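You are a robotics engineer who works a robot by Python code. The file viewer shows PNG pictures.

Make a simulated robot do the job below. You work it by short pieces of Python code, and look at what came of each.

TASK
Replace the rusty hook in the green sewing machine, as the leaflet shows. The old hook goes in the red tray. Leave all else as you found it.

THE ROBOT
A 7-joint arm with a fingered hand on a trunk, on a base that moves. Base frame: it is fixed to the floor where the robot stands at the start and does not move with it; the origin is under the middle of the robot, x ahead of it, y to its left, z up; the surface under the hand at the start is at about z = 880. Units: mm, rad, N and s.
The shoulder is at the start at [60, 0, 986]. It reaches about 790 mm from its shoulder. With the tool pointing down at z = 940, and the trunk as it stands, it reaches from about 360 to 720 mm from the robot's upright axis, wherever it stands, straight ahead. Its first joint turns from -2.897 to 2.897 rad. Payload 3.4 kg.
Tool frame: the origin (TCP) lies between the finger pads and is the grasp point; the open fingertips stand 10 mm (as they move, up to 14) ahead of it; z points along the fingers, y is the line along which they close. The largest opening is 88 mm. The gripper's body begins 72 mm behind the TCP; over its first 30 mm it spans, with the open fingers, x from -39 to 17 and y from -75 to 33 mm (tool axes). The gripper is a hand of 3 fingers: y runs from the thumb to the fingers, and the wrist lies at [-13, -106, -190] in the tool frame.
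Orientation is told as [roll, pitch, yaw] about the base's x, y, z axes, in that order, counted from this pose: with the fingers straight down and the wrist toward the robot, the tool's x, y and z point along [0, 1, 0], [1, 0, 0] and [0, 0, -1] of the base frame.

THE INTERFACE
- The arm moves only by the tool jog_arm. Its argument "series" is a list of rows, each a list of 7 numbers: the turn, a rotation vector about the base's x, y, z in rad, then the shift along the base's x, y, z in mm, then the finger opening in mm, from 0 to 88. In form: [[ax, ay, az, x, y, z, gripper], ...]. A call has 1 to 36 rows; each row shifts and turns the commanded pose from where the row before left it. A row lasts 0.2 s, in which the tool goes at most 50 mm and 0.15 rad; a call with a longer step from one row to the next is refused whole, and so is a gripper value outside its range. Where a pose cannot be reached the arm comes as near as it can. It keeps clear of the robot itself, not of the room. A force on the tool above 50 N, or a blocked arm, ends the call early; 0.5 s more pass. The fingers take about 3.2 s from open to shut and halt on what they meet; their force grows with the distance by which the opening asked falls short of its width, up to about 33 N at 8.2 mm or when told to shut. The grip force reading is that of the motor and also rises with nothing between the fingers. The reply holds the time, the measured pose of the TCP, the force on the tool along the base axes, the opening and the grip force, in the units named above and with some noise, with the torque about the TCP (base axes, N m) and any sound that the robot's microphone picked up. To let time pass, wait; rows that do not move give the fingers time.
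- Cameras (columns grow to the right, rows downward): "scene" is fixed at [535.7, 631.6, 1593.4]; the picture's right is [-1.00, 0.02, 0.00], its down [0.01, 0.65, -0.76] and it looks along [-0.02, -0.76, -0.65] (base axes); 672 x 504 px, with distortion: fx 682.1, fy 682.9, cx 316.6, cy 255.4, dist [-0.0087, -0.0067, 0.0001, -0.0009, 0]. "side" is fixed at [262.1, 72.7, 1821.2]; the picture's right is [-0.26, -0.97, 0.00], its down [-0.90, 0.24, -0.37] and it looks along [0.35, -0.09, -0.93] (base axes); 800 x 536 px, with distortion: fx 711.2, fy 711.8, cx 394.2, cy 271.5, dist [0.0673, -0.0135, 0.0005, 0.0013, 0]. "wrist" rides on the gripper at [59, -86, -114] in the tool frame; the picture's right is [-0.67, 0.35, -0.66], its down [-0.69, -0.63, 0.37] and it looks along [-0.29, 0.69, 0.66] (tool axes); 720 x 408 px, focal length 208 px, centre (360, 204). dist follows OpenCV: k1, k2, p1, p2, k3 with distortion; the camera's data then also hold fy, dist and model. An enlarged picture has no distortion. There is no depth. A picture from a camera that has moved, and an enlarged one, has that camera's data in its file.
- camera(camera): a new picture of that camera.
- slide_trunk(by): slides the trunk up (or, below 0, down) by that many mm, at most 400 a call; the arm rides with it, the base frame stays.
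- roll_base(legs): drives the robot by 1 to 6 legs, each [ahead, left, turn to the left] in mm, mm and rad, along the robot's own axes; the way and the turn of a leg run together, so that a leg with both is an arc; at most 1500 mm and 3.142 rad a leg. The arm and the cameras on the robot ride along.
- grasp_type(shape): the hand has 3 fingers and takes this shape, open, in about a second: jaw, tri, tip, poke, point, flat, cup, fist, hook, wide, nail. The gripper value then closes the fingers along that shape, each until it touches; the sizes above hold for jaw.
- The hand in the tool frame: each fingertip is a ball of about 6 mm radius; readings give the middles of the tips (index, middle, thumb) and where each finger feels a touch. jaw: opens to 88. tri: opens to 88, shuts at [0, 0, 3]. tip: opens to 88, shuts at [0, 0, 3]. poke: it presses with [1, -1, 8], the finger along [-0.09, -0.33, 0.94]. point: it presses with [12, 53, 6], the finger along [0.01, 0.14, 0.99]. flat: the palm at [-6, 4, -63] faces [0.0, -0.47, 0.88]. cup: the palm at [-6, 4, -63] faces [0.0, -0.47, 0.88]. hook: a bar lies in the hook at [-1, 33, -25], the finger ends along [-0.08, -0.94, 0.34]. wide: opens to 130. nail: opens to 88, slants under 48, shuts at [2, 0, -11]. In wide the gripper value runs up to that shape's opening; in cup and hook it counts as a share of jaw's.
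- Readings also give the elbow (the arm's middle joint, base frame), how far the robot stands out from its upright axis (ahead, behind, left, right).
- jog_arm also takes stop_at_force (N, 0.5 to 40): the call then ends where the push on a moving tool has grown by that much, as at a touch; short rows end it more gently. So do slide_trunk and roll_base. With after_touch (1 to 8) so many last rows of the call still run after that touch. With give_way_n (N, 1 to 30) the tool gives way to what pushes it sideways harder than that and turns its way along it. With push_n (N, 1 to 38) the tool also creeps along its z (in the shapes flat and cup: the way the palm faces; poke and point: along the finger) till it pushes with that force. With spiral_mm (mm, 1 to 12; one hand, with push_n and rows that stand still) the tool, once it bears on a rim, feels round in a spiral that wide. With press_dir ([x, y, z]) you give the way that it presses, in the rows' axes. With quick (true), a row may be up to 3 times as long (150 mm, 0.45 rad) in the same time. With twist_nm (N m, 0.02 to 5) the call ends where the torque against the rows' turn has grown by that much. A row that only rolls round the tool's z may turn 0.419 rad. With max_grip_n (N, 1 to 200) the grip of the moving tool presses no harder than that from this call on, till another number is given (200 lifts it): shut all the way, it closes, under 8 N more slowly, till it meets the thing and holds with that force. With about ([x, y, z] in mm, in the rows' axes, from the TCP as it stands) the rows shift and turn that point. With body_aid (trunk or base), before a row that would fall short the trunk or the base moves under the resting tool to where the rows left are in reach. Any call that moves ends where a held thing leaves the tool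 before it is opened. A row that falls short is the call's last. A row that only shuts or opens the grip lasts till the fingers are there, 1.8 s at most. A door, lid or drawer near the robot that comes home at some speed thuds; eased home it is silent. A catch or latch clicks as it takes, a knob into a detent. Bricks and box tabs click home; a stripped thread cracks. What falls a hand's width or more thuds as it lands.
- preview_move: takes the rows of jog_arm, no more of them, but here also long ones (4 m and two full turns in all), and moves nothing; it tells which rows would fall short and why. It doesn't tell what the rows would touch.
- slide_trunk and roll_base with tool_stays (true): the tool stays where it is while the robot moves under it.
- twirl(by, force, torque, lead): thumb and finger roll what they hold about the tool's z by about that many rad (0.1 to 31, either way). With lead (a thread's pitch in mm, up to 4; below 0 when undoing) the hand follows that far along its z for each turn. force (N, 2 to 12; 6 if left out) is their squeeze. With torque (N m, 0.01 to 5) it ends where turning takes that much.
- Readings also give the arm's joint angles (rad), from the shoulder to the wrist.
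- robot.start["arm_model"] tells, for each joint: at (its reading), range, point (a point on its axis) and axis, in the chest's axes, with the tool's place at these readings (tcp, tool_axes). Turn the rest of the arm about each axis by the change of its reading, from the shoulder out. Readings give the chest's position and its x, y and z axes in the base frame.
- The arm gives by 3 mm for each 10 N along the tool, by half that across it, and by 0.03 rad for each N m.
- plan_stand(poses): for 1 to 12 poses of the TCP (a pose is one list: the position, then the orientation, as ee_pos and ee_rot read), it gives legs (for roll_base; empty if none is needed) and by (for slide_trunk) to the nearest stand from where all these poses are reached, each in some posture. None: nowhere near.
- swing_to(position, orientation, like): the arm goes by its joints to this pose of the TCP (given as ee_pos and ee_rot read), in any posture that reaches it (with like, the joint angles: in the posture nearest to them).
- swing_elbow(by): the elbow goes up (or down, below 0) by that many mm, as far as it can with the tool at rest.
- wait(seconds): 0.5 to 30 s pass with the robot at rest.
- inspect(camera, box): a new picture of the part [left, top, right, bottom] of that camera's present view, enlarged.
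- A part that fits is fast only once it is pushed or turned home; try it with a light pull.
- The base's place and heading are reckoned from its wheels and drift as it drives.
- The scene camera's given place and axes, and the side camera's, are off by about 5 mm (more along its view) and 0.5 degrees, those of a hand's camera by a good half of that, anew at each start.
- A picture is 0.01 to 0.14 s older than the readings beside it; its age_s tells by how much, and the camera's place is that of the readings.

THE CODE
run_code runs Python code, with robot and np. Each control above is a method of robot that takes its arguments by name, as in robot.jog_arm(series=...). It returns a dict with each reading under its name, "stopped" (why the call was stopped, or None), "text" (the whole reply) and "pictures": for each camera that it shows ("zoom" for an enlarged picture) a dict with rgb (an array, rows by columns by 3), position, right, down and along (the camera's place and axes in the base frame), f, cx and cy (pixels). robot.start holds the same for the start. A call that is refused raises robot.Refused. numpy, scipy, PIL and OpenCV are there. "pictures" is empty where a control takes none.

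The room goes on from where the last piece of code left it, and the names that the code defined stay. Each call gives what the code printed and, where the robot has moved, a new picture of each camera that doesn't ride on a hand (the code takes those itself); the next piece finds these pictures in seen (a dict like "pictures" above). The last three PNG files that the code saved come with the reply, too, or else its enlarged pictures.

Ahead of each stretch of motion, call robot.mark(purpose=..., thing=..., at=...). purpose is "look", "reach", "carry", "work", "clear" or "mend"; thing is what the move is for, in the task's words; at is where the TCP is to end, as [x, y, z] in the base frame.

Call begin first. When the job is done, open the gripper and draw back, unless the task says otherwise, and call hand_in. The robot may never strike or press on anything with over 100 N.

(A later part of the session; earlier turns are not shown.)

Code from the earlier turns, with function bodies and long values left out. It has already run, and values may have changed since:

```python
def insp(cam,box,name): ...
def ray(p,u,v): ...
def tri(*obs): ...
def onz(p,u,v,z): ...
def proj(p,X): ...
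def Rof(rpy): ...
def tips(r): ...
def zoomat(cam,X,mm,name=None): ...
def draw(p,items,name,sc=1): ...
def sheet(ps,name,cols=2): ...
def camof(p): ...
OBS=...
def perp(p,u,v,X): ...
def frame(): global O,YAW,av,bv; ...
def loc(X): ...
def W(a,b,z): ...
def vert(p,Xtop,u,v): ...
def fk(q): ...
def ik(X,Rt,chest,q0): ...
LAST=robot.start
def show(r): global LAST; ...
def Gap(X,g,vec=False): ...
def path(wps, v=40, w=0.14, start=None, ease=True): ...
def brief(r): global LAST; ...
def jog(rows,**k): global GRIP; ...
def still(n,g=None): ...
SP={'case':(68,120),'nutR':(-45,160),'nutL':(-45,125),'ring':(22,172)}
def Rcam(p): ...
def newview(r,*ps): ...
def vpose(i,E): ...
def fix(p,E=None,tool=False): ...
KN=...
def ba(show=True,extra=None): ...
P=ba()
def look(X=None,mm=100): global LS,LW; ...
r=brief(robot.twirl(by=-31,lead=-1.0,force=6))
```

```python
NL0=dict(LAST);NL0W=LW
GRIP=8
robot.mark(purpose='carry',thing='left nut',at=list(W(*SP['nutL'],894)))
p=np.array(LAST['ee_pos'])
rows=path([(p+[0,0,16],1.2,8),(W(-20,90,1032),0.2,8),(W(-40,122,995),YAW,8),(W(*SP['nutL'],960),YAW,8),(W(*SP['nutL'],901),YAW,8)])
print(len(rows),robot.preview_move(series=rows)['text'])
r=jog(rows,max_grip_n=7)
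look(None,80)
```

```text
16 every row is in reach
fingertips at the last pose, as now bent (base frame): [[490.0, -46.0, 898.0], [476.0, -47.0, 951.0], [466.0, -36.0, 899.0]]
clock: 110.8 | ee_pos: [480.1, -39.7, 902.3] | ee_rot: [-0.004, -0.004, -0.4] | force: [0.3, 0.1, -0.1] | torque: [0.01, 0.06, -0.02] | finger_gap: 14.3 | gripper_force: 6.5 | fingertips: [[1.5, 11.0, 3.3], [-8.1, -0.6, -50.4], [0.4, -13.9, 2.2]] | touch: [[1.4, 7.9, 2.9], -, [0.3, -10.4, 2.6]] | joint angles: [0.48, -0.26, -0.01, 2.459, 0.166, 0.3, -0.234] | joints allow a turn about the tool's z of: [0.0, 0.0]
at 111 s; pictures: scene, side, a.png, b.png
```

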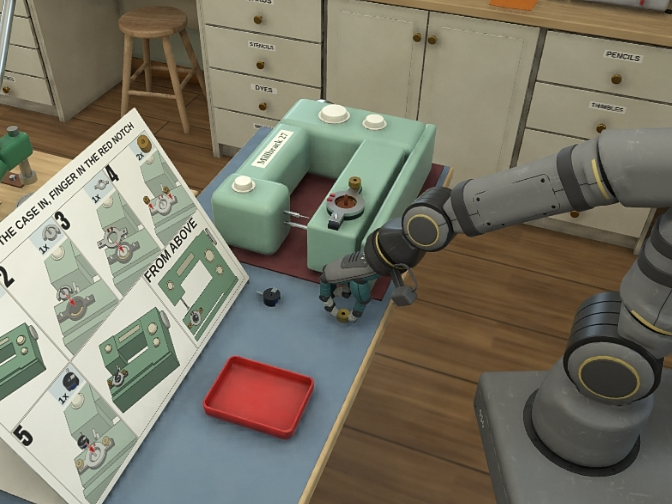

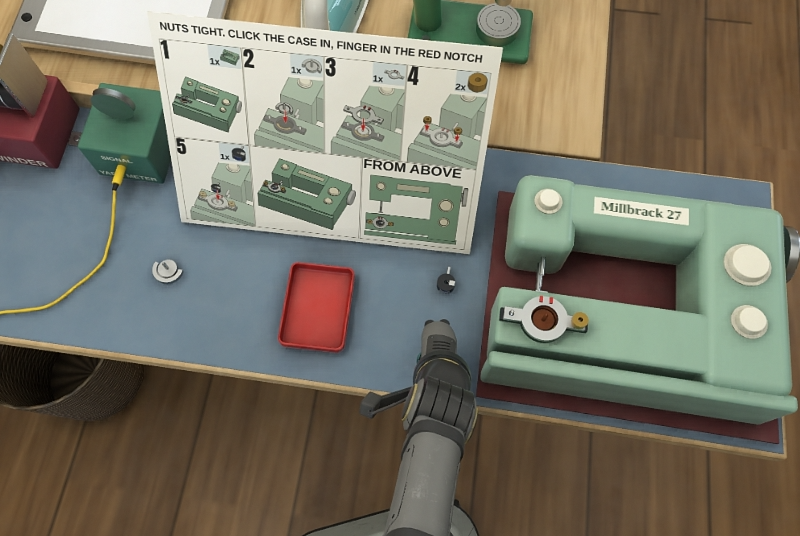

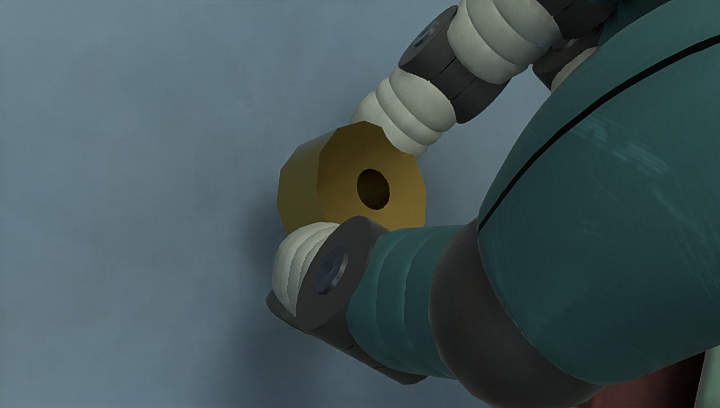

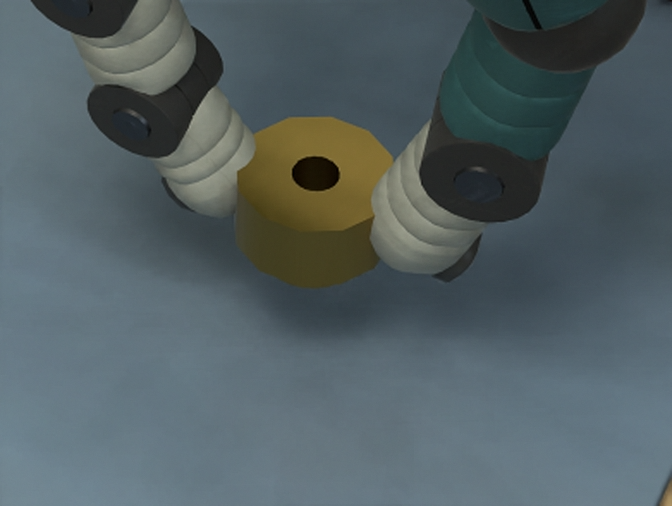

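```python
r=jog([[0,0,0,0,0,-1.5,8]]*8,stop_at_force=2)
assert r['stopped']
NL1=dict(LAST)
robot.mark(purpose='clear',thing='left nut',at=list(W(*SP['nutL'],930)))
r=jog(still(1,28))
NL2=dict(LAST);NL2W=zoomat('wrist',np.array(LAST['ee_pos'])-[0,0,6],96,'c.png');newview(LAST,NL2W)
robot.mark(purpose='reach',thing='right nut',at=list(W(0,-40,1010)))
p=np.array(LAST['ee_pos']);YN=-1.2
rows=path([(p+[0,0,35],YAW,28),(W(-38,112,1005),YAW-.2,28),(W(-25,70,1038),YAW-.45,28),(W(0,-32,1038),YN,28),(W(0,-40,1025),YN,28)])
r=jog(rows+still(1,28))
look(W(0,-40,1014),80)
```

```text
clock: 113.1 | ee_pos: [479.4, -40.7, 892.3] | ee_rot: [-0.004, -0.004, -0.4] | force: [-0.1, 0.0, 2.1] | torque: [0.0, -0.01, 0.01] | finger_gap: 14.4 | gripper_force: 6.9 | fingertips: [[1.5, 11.0, 3.3], [-8.1, -0.6, -50.4], [0.4, -13.9, 2.2]] | touch: [[0.1, 7.9, 2.6], -, [-0.5, -10.2, 2.3]] | joint angles: [0.463, -0.236, -0.031, 2.477, 0.185, 0.26, -0.258] | joints allow a turn about the tool's z of: [0.0, 0.0] | stopped in row 8: the force on the tool changed by as much as was asked; the commanded pose now lies on the row's line, as far along as the tool got

clock: 114.7 | ee_pos: [479.6, -40.6, 891.9] | ee_rot: [-0.004, -0.004, -0.4] | force: [0.0, -0.6, -0.1] | mean force: [0.04, -0.06, 0.58] | torque: [-0.01, 0.01, 0.03] | finger_gap: 28.7 | gripper_force: 0.1 | fingertips: [[-0.5, 20.1, 2.9], [-7.8, -3.1, -40.9], [0.4, -21.3, 2.9]] | joint angles: [0.463, -0.236, -0.031, 2.477, 0.185, 0.258, -0.258] | joints allow a turn about the tool's z of: [0.0, 0.0]

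clock: 117.1 | ee_pos: [457.3, -210.1, 1025.2] | ee_rot: [0.006, 0.002, -1.197] | force: [0.5, -0.7, -0.1] | torque: [0.0, -0.04, -0.02] | finger_gap: 28.7 | gripper_force: 0.1 | fingertips: [[-0.5, 20.1, 2.9], [-8.1, -3.1, -39.3], [0.4, -21.3, 2.9]] | joint angles: [0.948, -0.082, 0.19, 1.868, -0.346, 0.789, 0.62] | joints allow a turn about the tool's z of: [1.745, -2.443]
at 117 s; pictures: scene, side, c.png, a.png, b.png
```

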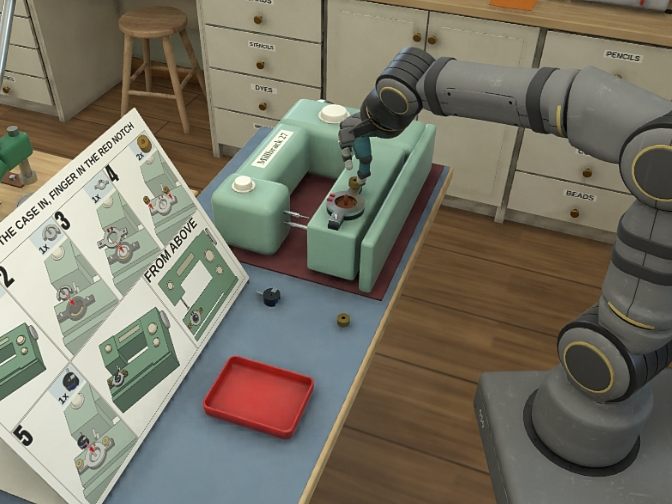

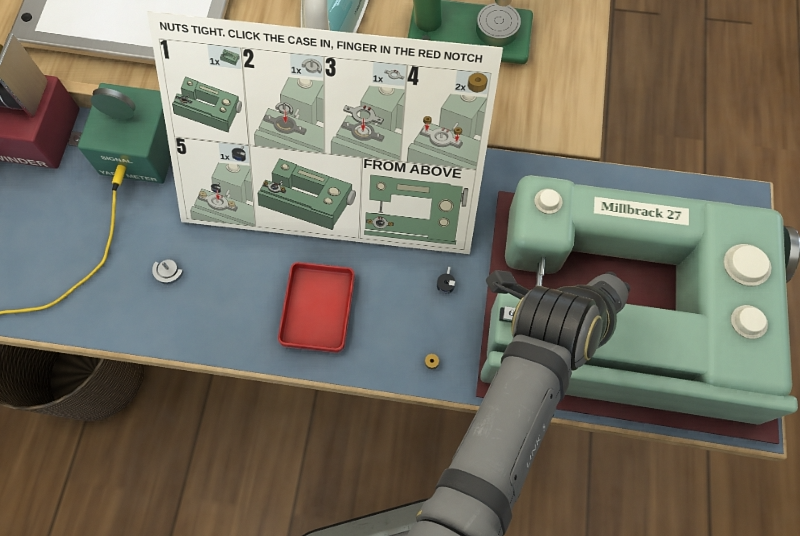

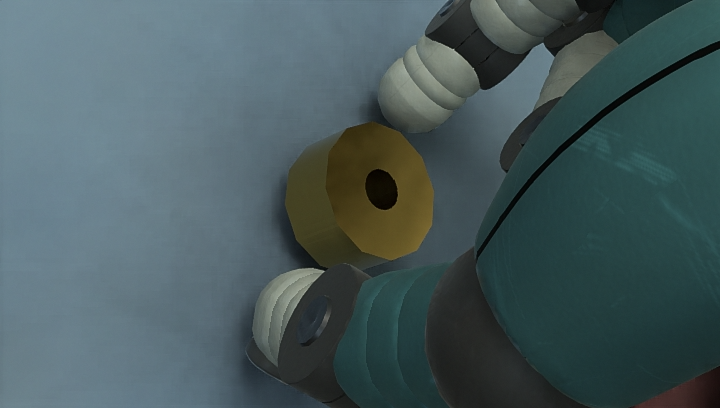

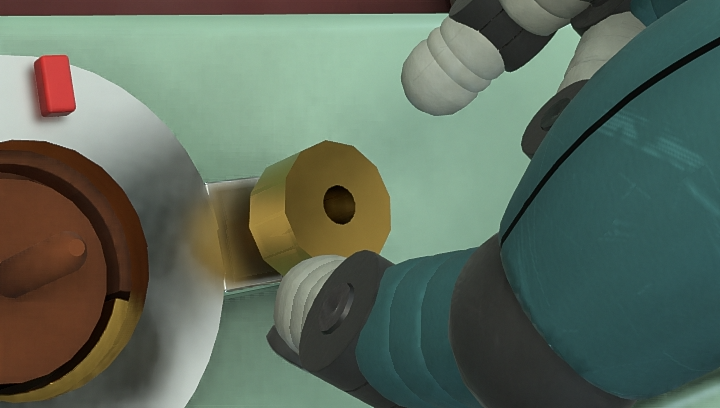

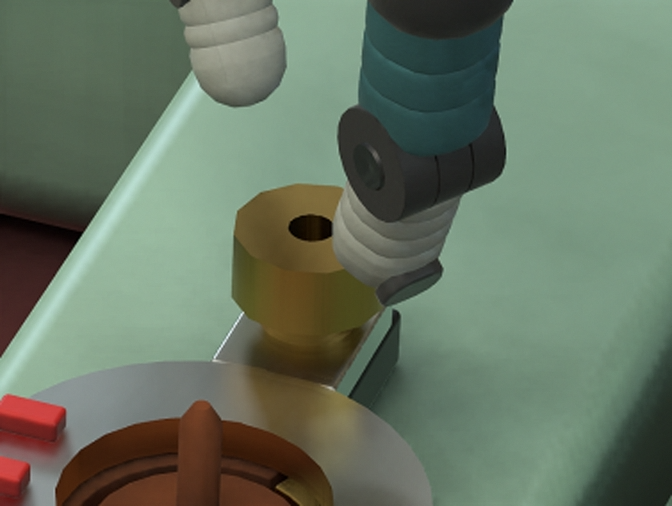

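```python
print(onz(fix(LW),339.5,205,O[2]),P['nutR']);OBS['nutR'].append((LW,339.5,205))
r=jog(path([(W(0,-40,1009.8),YN,28)],v=12),stop_at_force=4)
robot.mark(purpose='work',thing='right nut',at=list(W(0,-40,1016)))
if not r['stopped']:
    r=brief(robot.twirl(by=-31,lead=-1.0,force=7))
look(W(0,-40,1012),80)
```

```text
[ 456.53 -210.09 1010.93] [ 456.51 -210.66 1010.94]
clock: 118.3 | ee_pos: [455.0, -210.6, 1008.3] | ee_rot: [-0.003, 0.003, -1.204] | force: [-0.5, -0.8, 0.0] | torque: [0.03, -0.03, 0.01] | finger_gap: 28.7 | gripper_force: 0.0 | fingertips: [[-0.5, 20.1, 2.9], [-8.1, -3.1, -39.3], [0.4, -21.3, 2.9]] | joint angles: [0.948, -0.073, 0.192, 1.909, -0.379, 0.75, 0.66] | joints allow a turn about the tool's z of: [1.745, -2.618]

clock: 190.2 | ee_pos: [456.7, -209.6, 1012.0] | ee_rot: [-0.005, 0.002, 1.067] | force: [0.1, 0.5, 0.4] | mean force: [-0.07, -0.08, -0.27] | torque: [0.0, 0.02, 0.0] | finger_gap: 22.1 | gripper_force: 0.1 | fingertips: [[-0.1, 18.1, 3.5], [-6.9, -3.1, -41.1], [1.0, -18.4, 2.8]] | joint angles: [0.833, 0.574, -0.323, 1.079, 0.716, 1.869, -2.115] | fingers rolled: -17.977 | strokes: 7
at 190 s; pictures: scene, side, a.png, b.png
```

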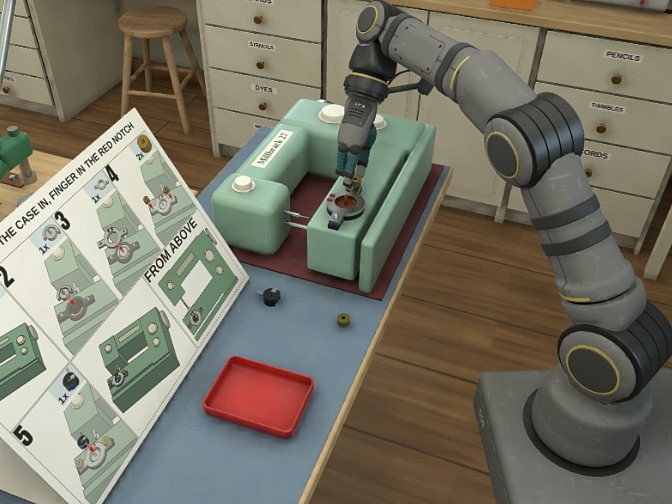

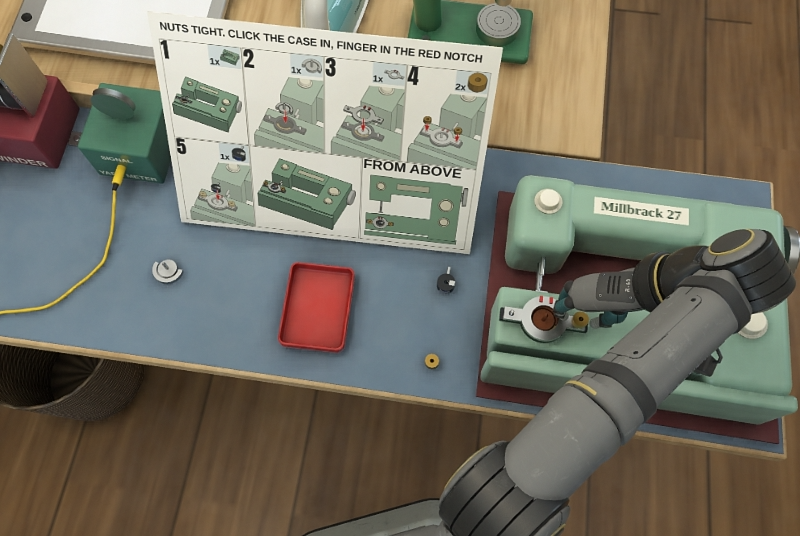

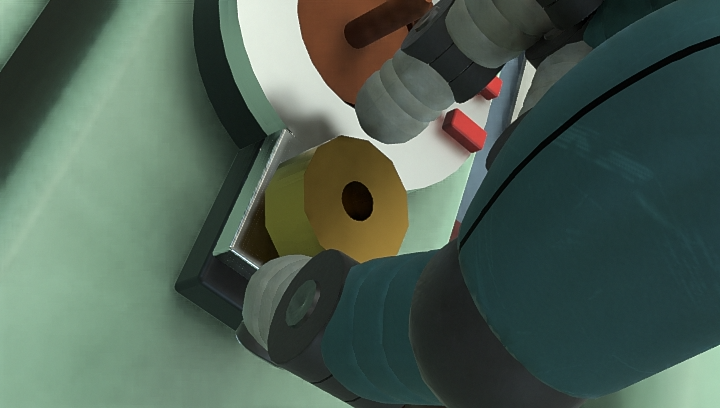

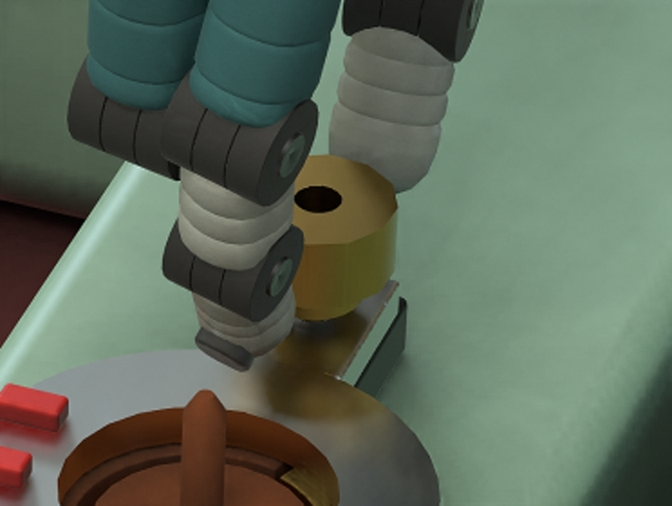

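```python
print(vert(fix(LS),P['nutR'],318,198.5))
r=brief(robot.twirl(by=-12,lead=-1.0,force=6))
look(W(0,-40,1014),80)
```

```text
1013.1764770552877
clock: 205.3 | ee_pos: [457.8, -209.6, 1018.0] | ee_rot: [-0.004, 0.007, 0.89] | force: [0.6, 0.2, 0.5] | torque: [0.01, 0.03, 0.03] | finger_gap: 10.3 | gripper_force: 5.9 | fingertips: [[1.0, 11.9, 3.8], [-7.0, -1.2, -49.2], [1.0, -13.3, 1.5]] | touch: [[0.5, 7.6, 4.2], -, [-0.8, -9.8, 3.0]] | joint angles: [0.801, 0.506, -0.375, 1.171, 0.757, 1.773, -1.998] | fingers rolled: -2.967 | strokes: 2 | stopped: it has come off its thread and is still held
at 205 s; pictures: scene, side, a.png, b.png
```

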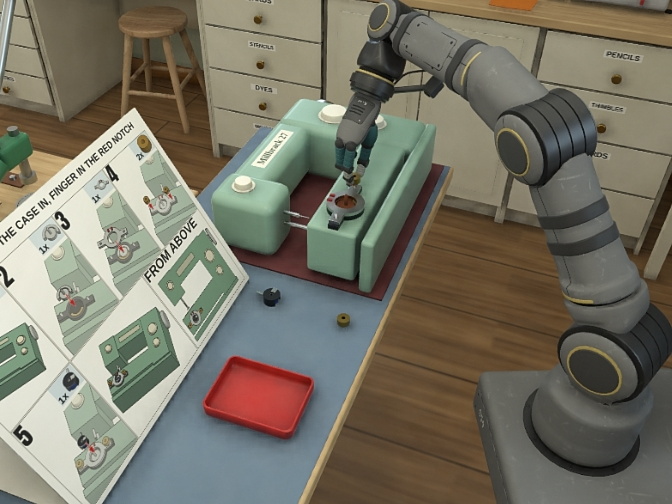

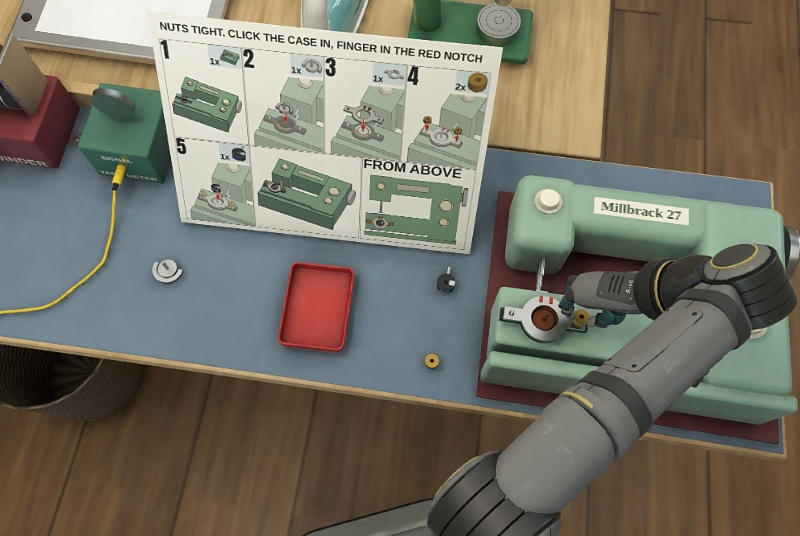

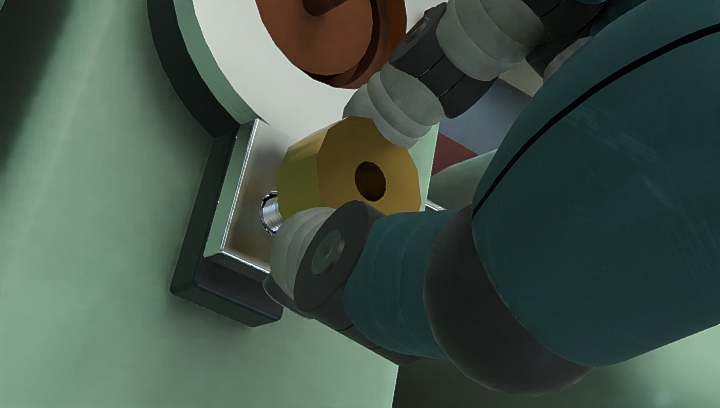

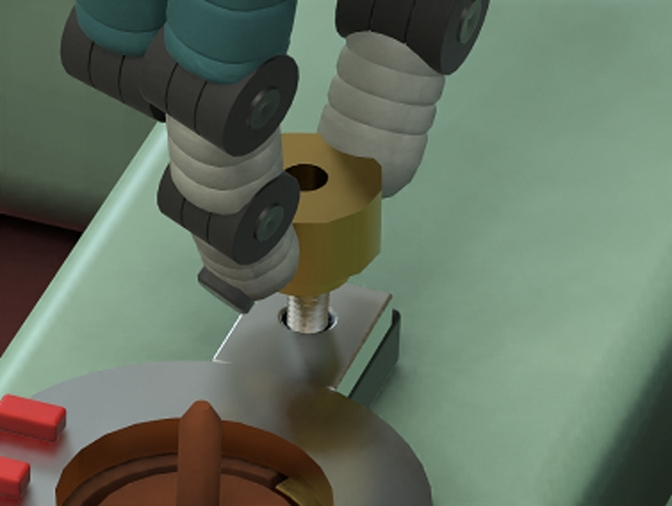

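```python
GRIP=8
robot.mark(purpose='carry',thing='right nut',at=list(W(*SP['nutR'],893)))
p=np.array(LAST['ee_pos'])
rows=path([(p+[0,0,18],0.8,8),(W(-28,95,1034),0.05,8),(W(-42,150,990),YAW,8),(W(*SP['nutR'],950),YAW,8),(W(*SP['nutR'],898),YAW,8)])
pv=robot.preview_move(series=rows)['text'];print(len(rows),pv);assert pv.startswith('every')
r=jog(rows,max_grip_n=7)
r=jog([[0,0,0,0,0,-1.5,8]]*8,stop_at_force=2)
look(None,80)
RS0=zoomat('side',W(0,0,998),125,'c.png');RC_0=zoomat('scene',W(0,0,998),110)
```

```text
13 every row is in reach
fingertips at the last pose, as now bent (base frame): [[503.0, -13.0, 894.0], [489.0, -16.0, 947.0], [480.0, -4.0, 896.0]]
clock: 209.4 | ee_pos: [495.4, -9.8, 900.1] | ee_rot: [-0.003, -0.003, -0.402] | force: [-0.4, 0.1, -0.2] | torque: [0.02, -0.01, -0.01] | finger_gap: 8.0 | gripper_force: 3.4 | fingertips: [[1.0, 12.2, 3.8], [-7.0, -1.2, -49.2], [0.8, -13.7, 3.2]] | touch: [[0.5, 7.8, 4.5], -, [0.0, -9.0, 3.0]] | joint angles: [0.639, -0.258, 0.265, 2.456, 0.136, 0.29, -0.075] | joints allow a turn about the tool's z of: [0.0, 0.0]

clock: 211.2 | ee_pos: [493.6, -10.6, 892.2] | ee_rot: [-0.004, -0.003, -0.4] | force: [0.4, -0.7, 0.9] | torque: [-0.01, 0.01, 0.03] | finger_gap: 11.4 | gripper_force: 3.1 | fingertips: [[1.0, 12.2, 3.8], [-7.1, -1.2, -46.5], [0.8, -13.7, 3.2]] | touch: [[0.6, 8.1, 4.0], -, [0.0, -8.6, 2.5]] | joint angles: [0.637, -0.244, 0.264, 2.471, 0.134, 0.26, -0.079] | joints allow a turn about the tool's z of: [0.0, 0.0] | stopped in row 6: the force on the tool changed by as much as was asked; the commanded pose now lies on the row's line, as far along as the tool got
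at 211 s; pictures: scene, side, a.png, b.png, c.png
```

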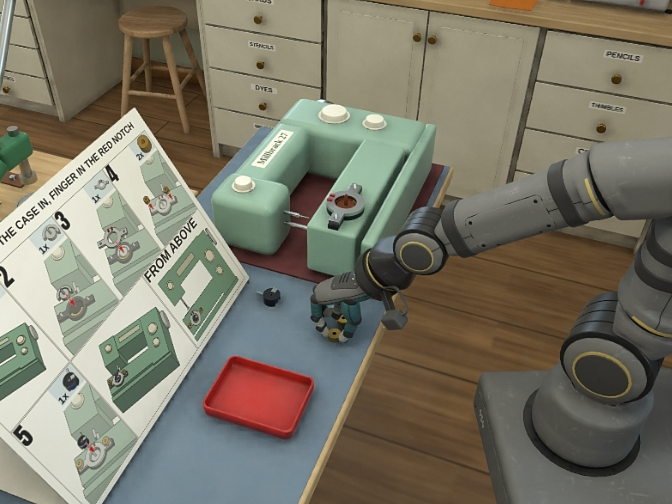

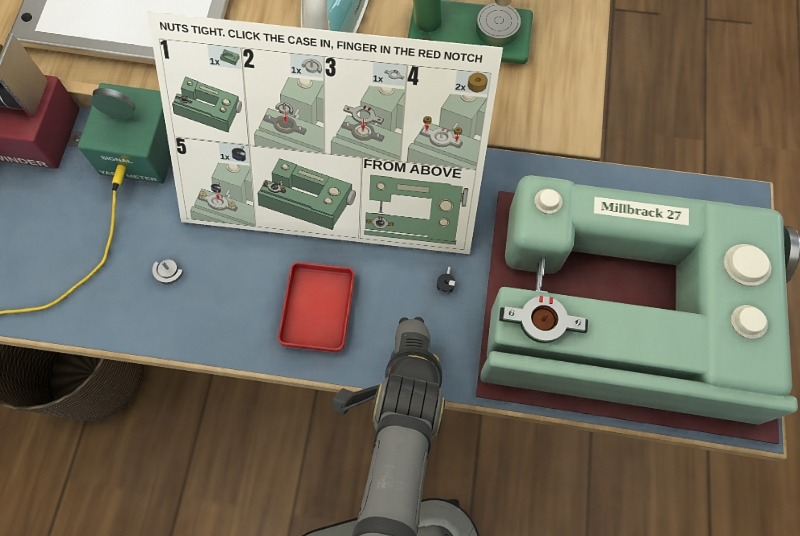

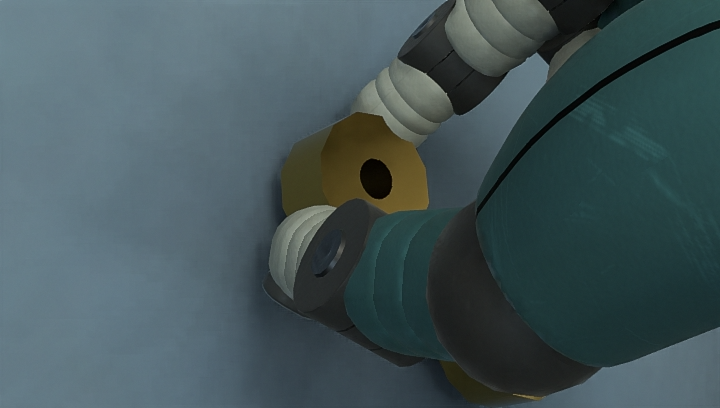

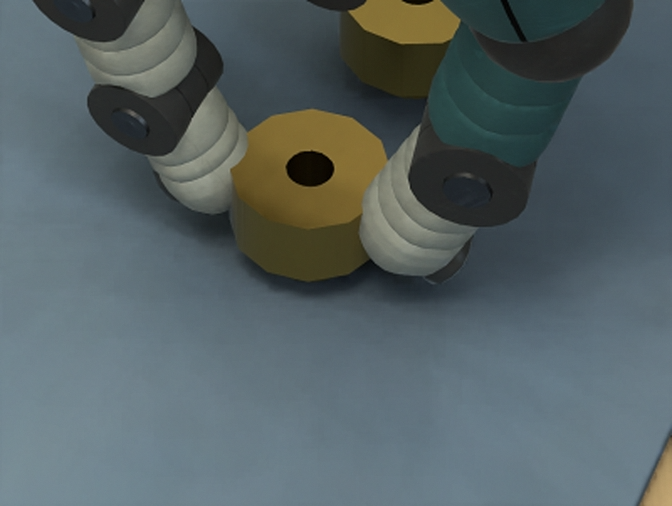

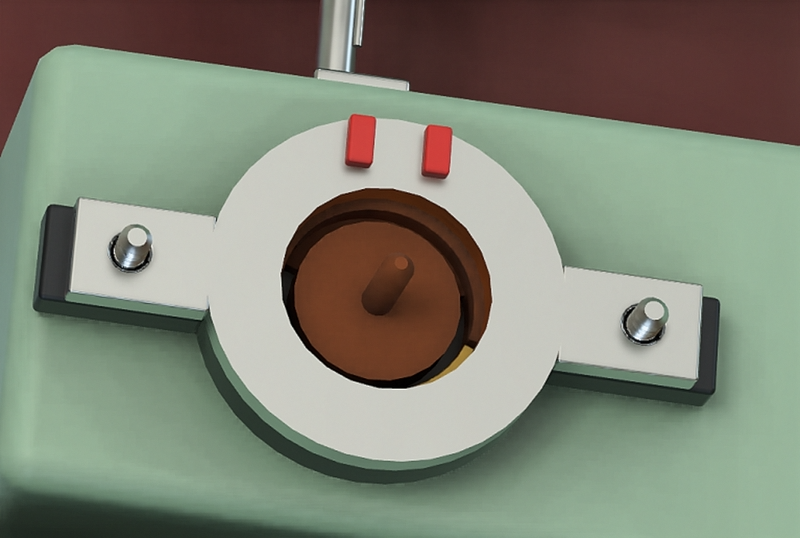

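```python
robot.mark(purpose='clear',thing='right nut',at=list(W(*SP['nutR'],930)))
r=jog(still(1,28))
NR2=dict(LAST);NR2W=zoomat('wrist',np.array(LAST['ee_pos'])-[0,0,6],96,'c.png');newview(LAST,NR2W)
robot.mark(purpose='reach',thing='retaining ring',at=list(W(0,0,1001)))
p=np.array(LAST['ee_pos'])
rows=path([(p+[0,0,35],YAW,28),(W(-36,130,1000),YAW,44),(W(-22,75,1036),YAW,56),(W(0,0,1034),YAW,70)])
r=jog(rows)
r=brief(robot.grasp_type(shape='tri'));GRIP=88
look(W(0,0,1010),130)
```

```text
clock: 212.7 | ee_pos: [493.7, -10.6, 892.1] | ee_rot: [-0.003, -0.005, -0.401] | force: [0.0, 0.6, 0.8] | mean force: [-0.03, 0.0, 0.6] | torque: [0.02, 0.03, 0.01] | finger_gap: 26.8 | gripper_force: 0.0 | fingertips: [[-0.1, 19.7, 4.4], [-6.7, -3.5, -42.2], [-0.1, -21.5, 2.6]] | joint angles: [0.637, -0.244, 0.264, 2.471, 0.134, 0.26, -0.077] | joints allow a turn about the tool's z of: [0.0, 0.0]

clock: 214.9 | ee_pos: [469.5, -174.1, 1034.5] | ee_rot: [0.0, 0.001, -0.4] | force: [-0.2, -0.1, 0.3] | torque: [-0.01, 0.0, 0.01] | finger_gap: 71.7 | gripper_force: 0.1 | fingertips: [[0.1, 40.8, 3.4], [-8.0, -4.1, -39.6], [0.0, -42.3, 2.5]] | joint angles: [0.644, -0.106, -0.234, 1.859, 0.351, 0.833, -0.642] | joints allow a turn about the tool's z of: [2.443, -1.745]

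clock: 215.8 | ee_pos: [469.9, -174.0, 1034.4] | ee_rot: [0.001, 0.002, -0.403] | force: [0.8, 0.7, -0.3] | torque: [0.0, 0.0, -0.02] | finger_gap: 86.5 | gripper_force: 0.1 | fingertips: [[8.1, 50.1, 2.4], [-8.1, 46.1, 3.7], [-0.1, -49.3, 1.0]] | joint angles: [0.642, -0.106, -0.232, 1.859, 0.349, 0.831, -0.641]
at 216 s; pictures: scene, side, c.png, a.png, b.png
```

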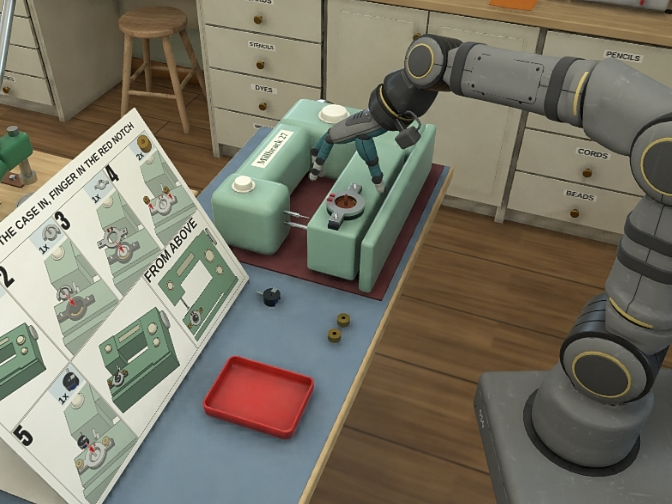

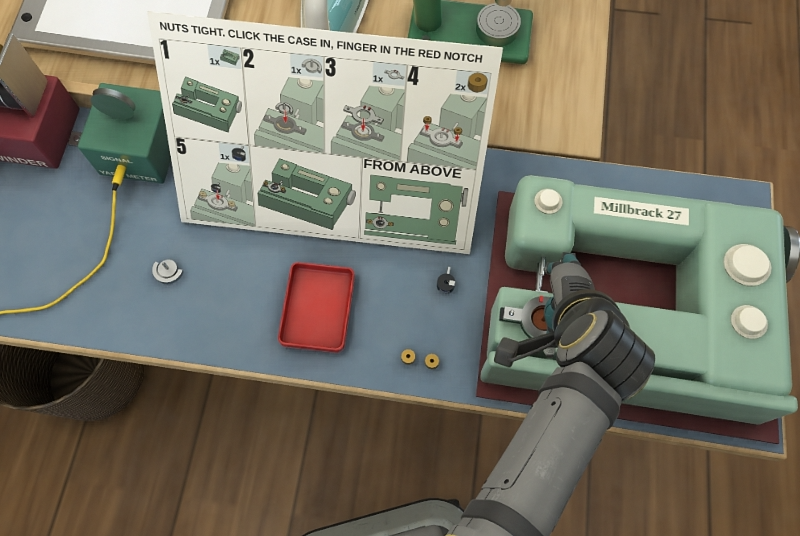

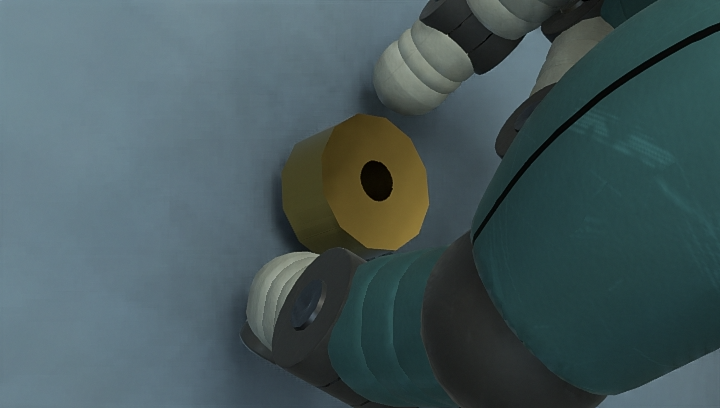

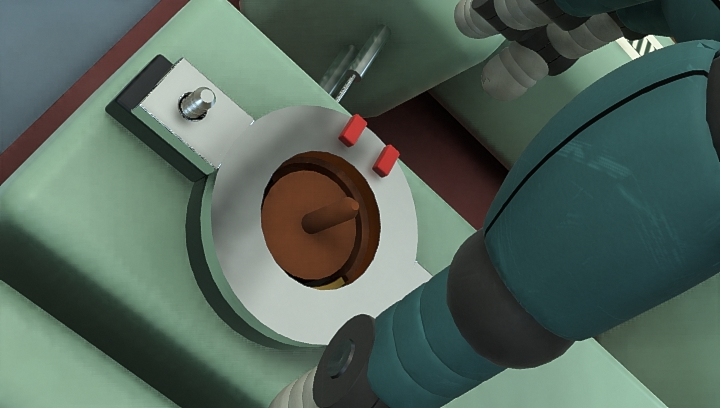

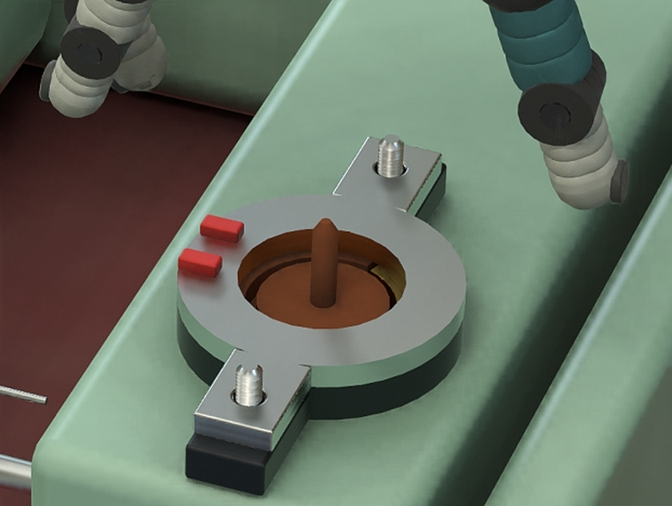

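```python
OBS['pf']=[(LW,182,58),(LS,195,413),(RS0,78,198)];OBS['pn']=[(LW,139,107),(LS,272,431),(RS0,69,292)]
OBS['sL']=[(LW,207,96),(LS,248,367),(RS0,137,235)];OBS['sR']=[(LS,392,138),(RS0,655,309)]
KN+=[(LS,75,90,0,.5),(LS,583,176,2,.6),(LW,501,80,1,.6)]
P=ba(False);frame();print(O,YAW,[(n,loc(P[n])) for n in('pf','pn','sL','sR','pin','mat')])
ZR=(P['pf'][2]+P['pn'][2])/2
r=jog(path([(W(0,0,1020),YAW,72),(W(0,0,ZR+3.6),YAW,66)],v=12),stop_at_force=4)
look(W(0,0,1000),110)
```

```text
[ 472.12 -174.   1010.56] -0.4021951454940795 [('pf', array([  7.36,  48.93, 997.3 ])), ('pn', array([ -8.2 ,  48.73, 997.31])), ('sL', array([   0.25,   40.06, 1003.96])), ('sR', array([   0.08,  -40.28, 1004.45])), ('pin', array([  -0.07,   -0.42, 1011.1 ])), ('mat', array([-82.96,  62.21, 881.07]))]
clock: 217.9 | ee_pos: [473.0, -173.4, 1001.5] | ee_rot: [0.001, 0.002, -0.403] | force: [0.1, 0.0, 1.2] | torque: [-0.04, 0.01, 0.0] | finger_gap: 67.6 | gripper_force: 0.1 | fingertips: [[7.7, 38.2, 3.7], [-7.3, 38.1, 3.1], [0.2, -40.0, 3.7]] | joint angles: [0.634, -0.084, -0.239, 1.946, 0.394, 0.73, -0.696] | joints allow a turn about the tool's z of: [2.618, -1.92]
at 218 s; pictures: scene, side, a.png, b.png
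```

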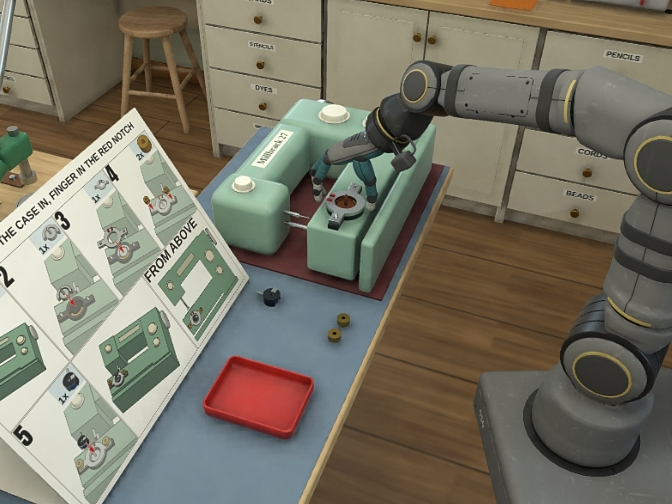

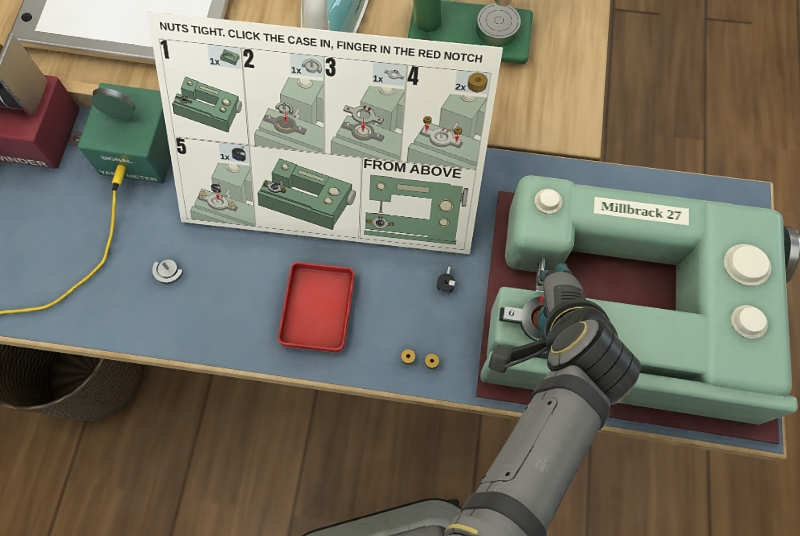

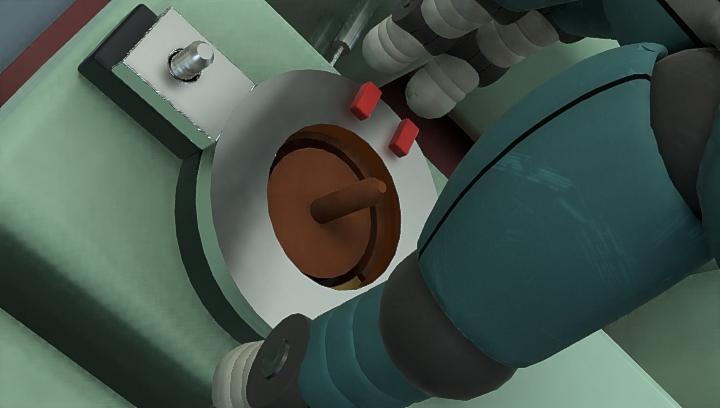

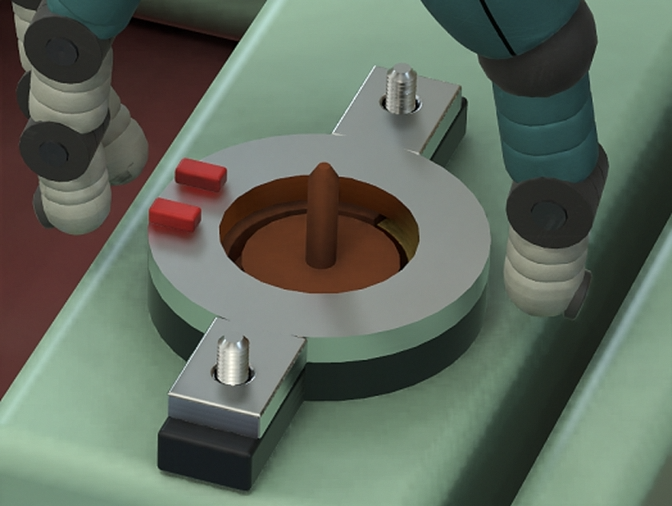

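```python
r=jog([[0,0,0,-0.5,-0.4,-1.0,62]]+still(3,40),max_grip_n=8)
look(W(0,0,1000),110)
```

```text
clock: 219.5 | ee_pos: [472.4, -174.5, 1001.1] | ee_rot: [0.001, 0.002, -0.403] | force: [1.0, -0.4, 0.2] | mean force: [-0.02, -0.13, -0.34] | torque: [0.0, 0.02, -0.02] | finger_gap: 49.1 | gripper_force: 8.1 | fingertips: [[6.7, 29.0, 2.7], [-6.8, 29.0, 2.6], [0.4, -34.3, 1.7]] | touch: [[6.5, 24.9, 1.9], [-7.8, 25.5, 0.7], [1.0, -28.7, 2.8]] | joint angles: [0.634, -0.082, -0.241, 1.948, 0.396, 0.728, -0.702] | joints allow a turn about the tool's z of: [2.618, -1.92]
at 220 s; pictures: scene, side, a.png, b.png
```

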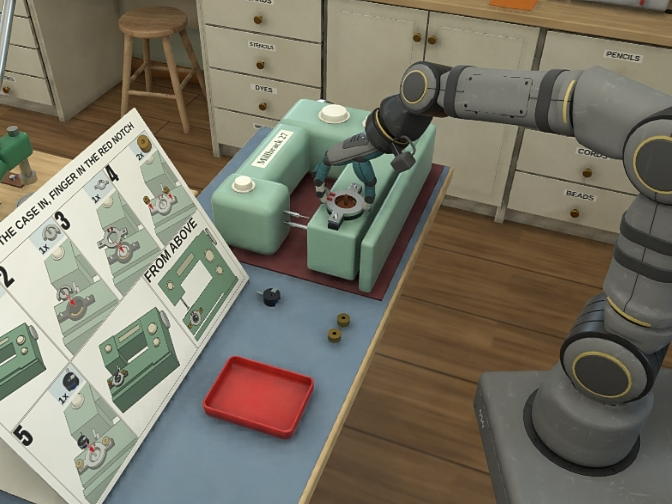

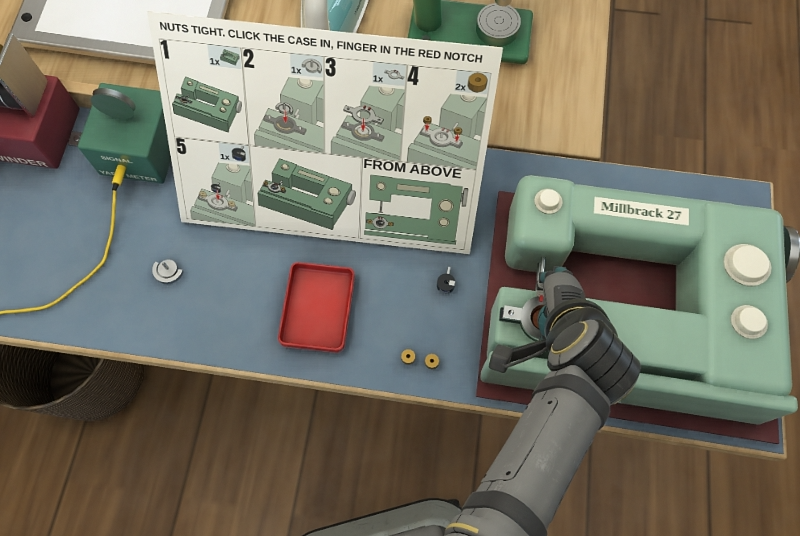

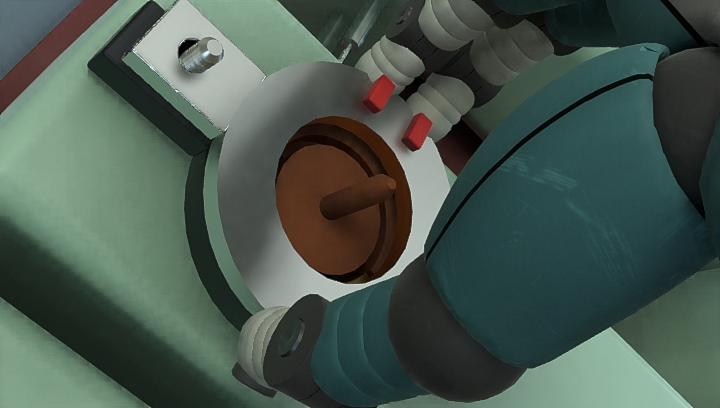

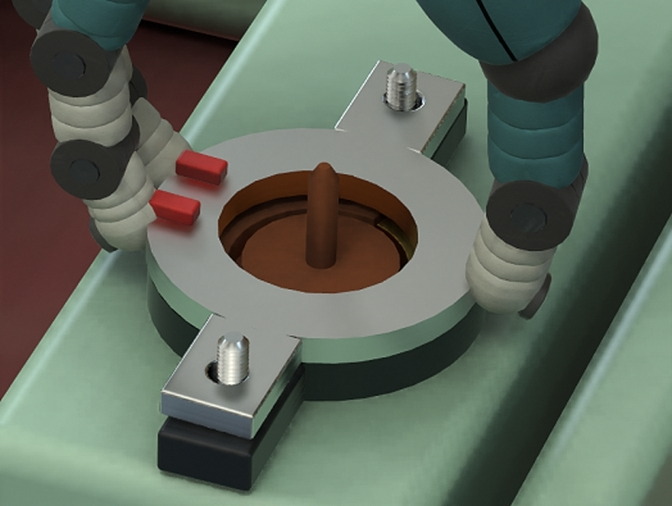

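```python
RG0=dict(LAST);RG0W=LW
robot.mark(purpose='carry',thing='retaining ring',at=list(W(*SP['ring'],891)))
r=jog([[0,0,0,0,0,3,40]]*4+[[0,0,0,0,0,5,40]]*4,stop_at_force=5)
look(W(0,0,1020),120)
```

```text
clock: 221.1 | ee_pos: [474.7, -175.3, 1006.4] | ee_rot: [0.001, 0.0, -0.403] | force: [2.2, -0.2, 0.8] | torque: [-0.01, -0.01, -0.01] | finger_gap: 39.9 | gripper_force: 0.1 | fingertips: [[6.6, 26.8, 3.3], [-7.4, 26.8, 3.5], [-0.5, -25.3, 3.5]] | touch: [[6.8, 22.7, 3.1], [-5.5, 22.9, 4.2], -] | joint angles: [0.632, -0.084, -0.239, 1.925, 0.384, 0.747, -0.682] | joints allow a turn about the tool's z of: [2.618, -1.92] | stopped in row 5: the force on the tool changed by as much as was asked; the commanded pose now lies on the row's line, as far along as the tool got
at 221 s; pictures: scene, side, a.png, b.png
```

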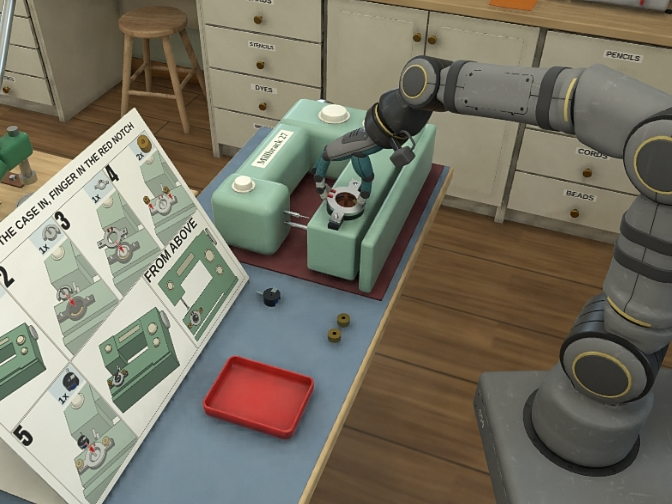

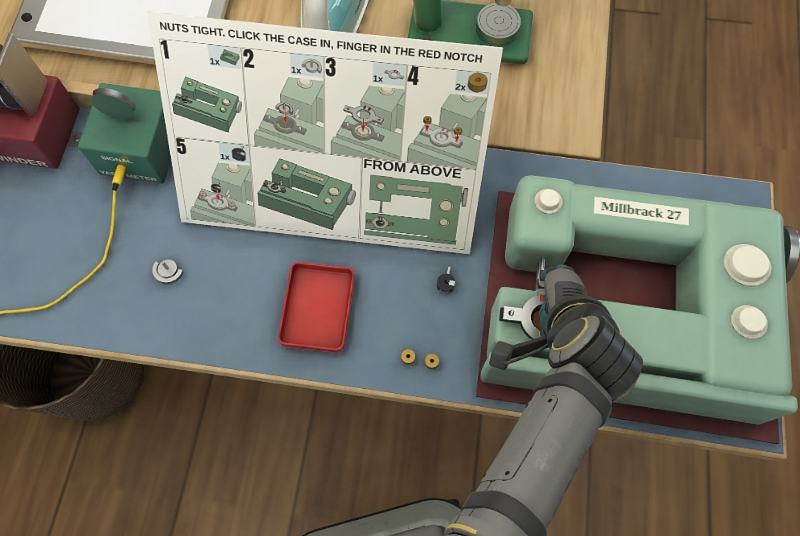

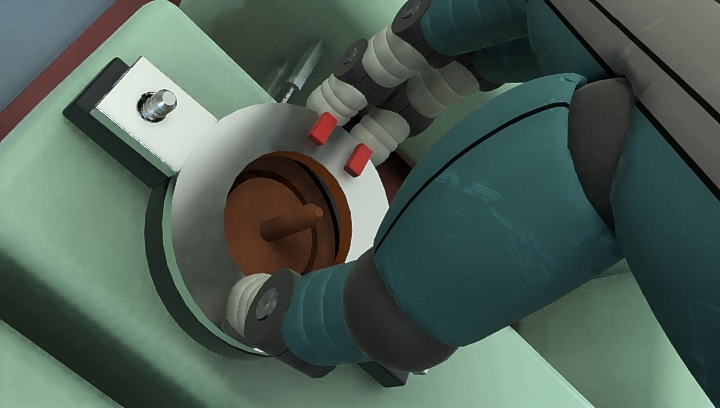

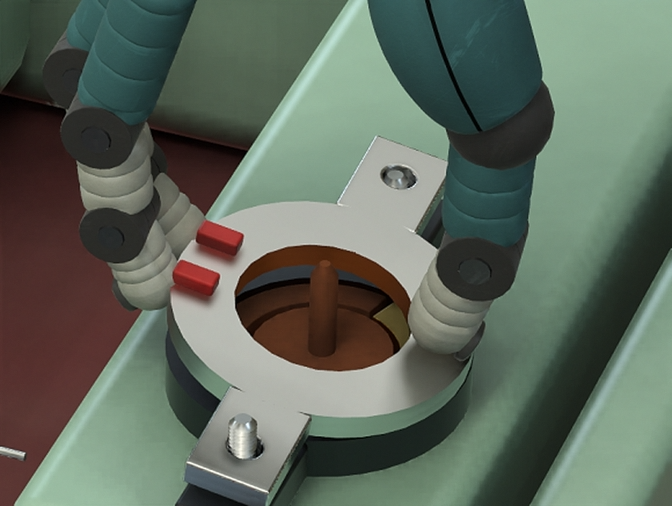

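```python
robot.mark(purpose='mend',thing='retaining ring',at=list(W(0,0,999)))
r=jog(still(1,66))
look(W(0,0,1000),110)
G1=insp('side',[555,175,725,290],'c.png')
```

```text
clock: 221.8 | ee_pos: [473.3, -175.0, 1008.1] | ee_rot: [0.001, 0.002, -0.403] | force: [0.4, -0.8, 0.1] | mean force: [0.6, -0.1, 0.1] | torque: [0.01, 0.02, -0.02] | finger_gap: 65.5 | gripper_force: 0.0 | fingertips: [[7.2, 40.0, 2.4], [-7.9, 39.2, 3.1], [-0.4, -39.1, 2.4]] | joint angles: [0.634, -0.086, -0.239, 1.925, 0.382, 0.75, -0.682] | joints allow a turn about the tool's z of: [2.618, -1.92]

c.png (538, 800, 3) {'position': array([ 262.1,   72.7, 1821.2]), 'right': array([-0.26, -0.97,  0.  ]), 'down': array([-0.9 ,  0.24, -0.37]), 'along': array([ 0.35, -0.09, -0.93]), 'f': 3341.8, 'cx': -741.2, 'cy': 450.9, 'age_s': 0.025}
at 222 s; pictures: scene, side, a.png, b.png, c.png
```

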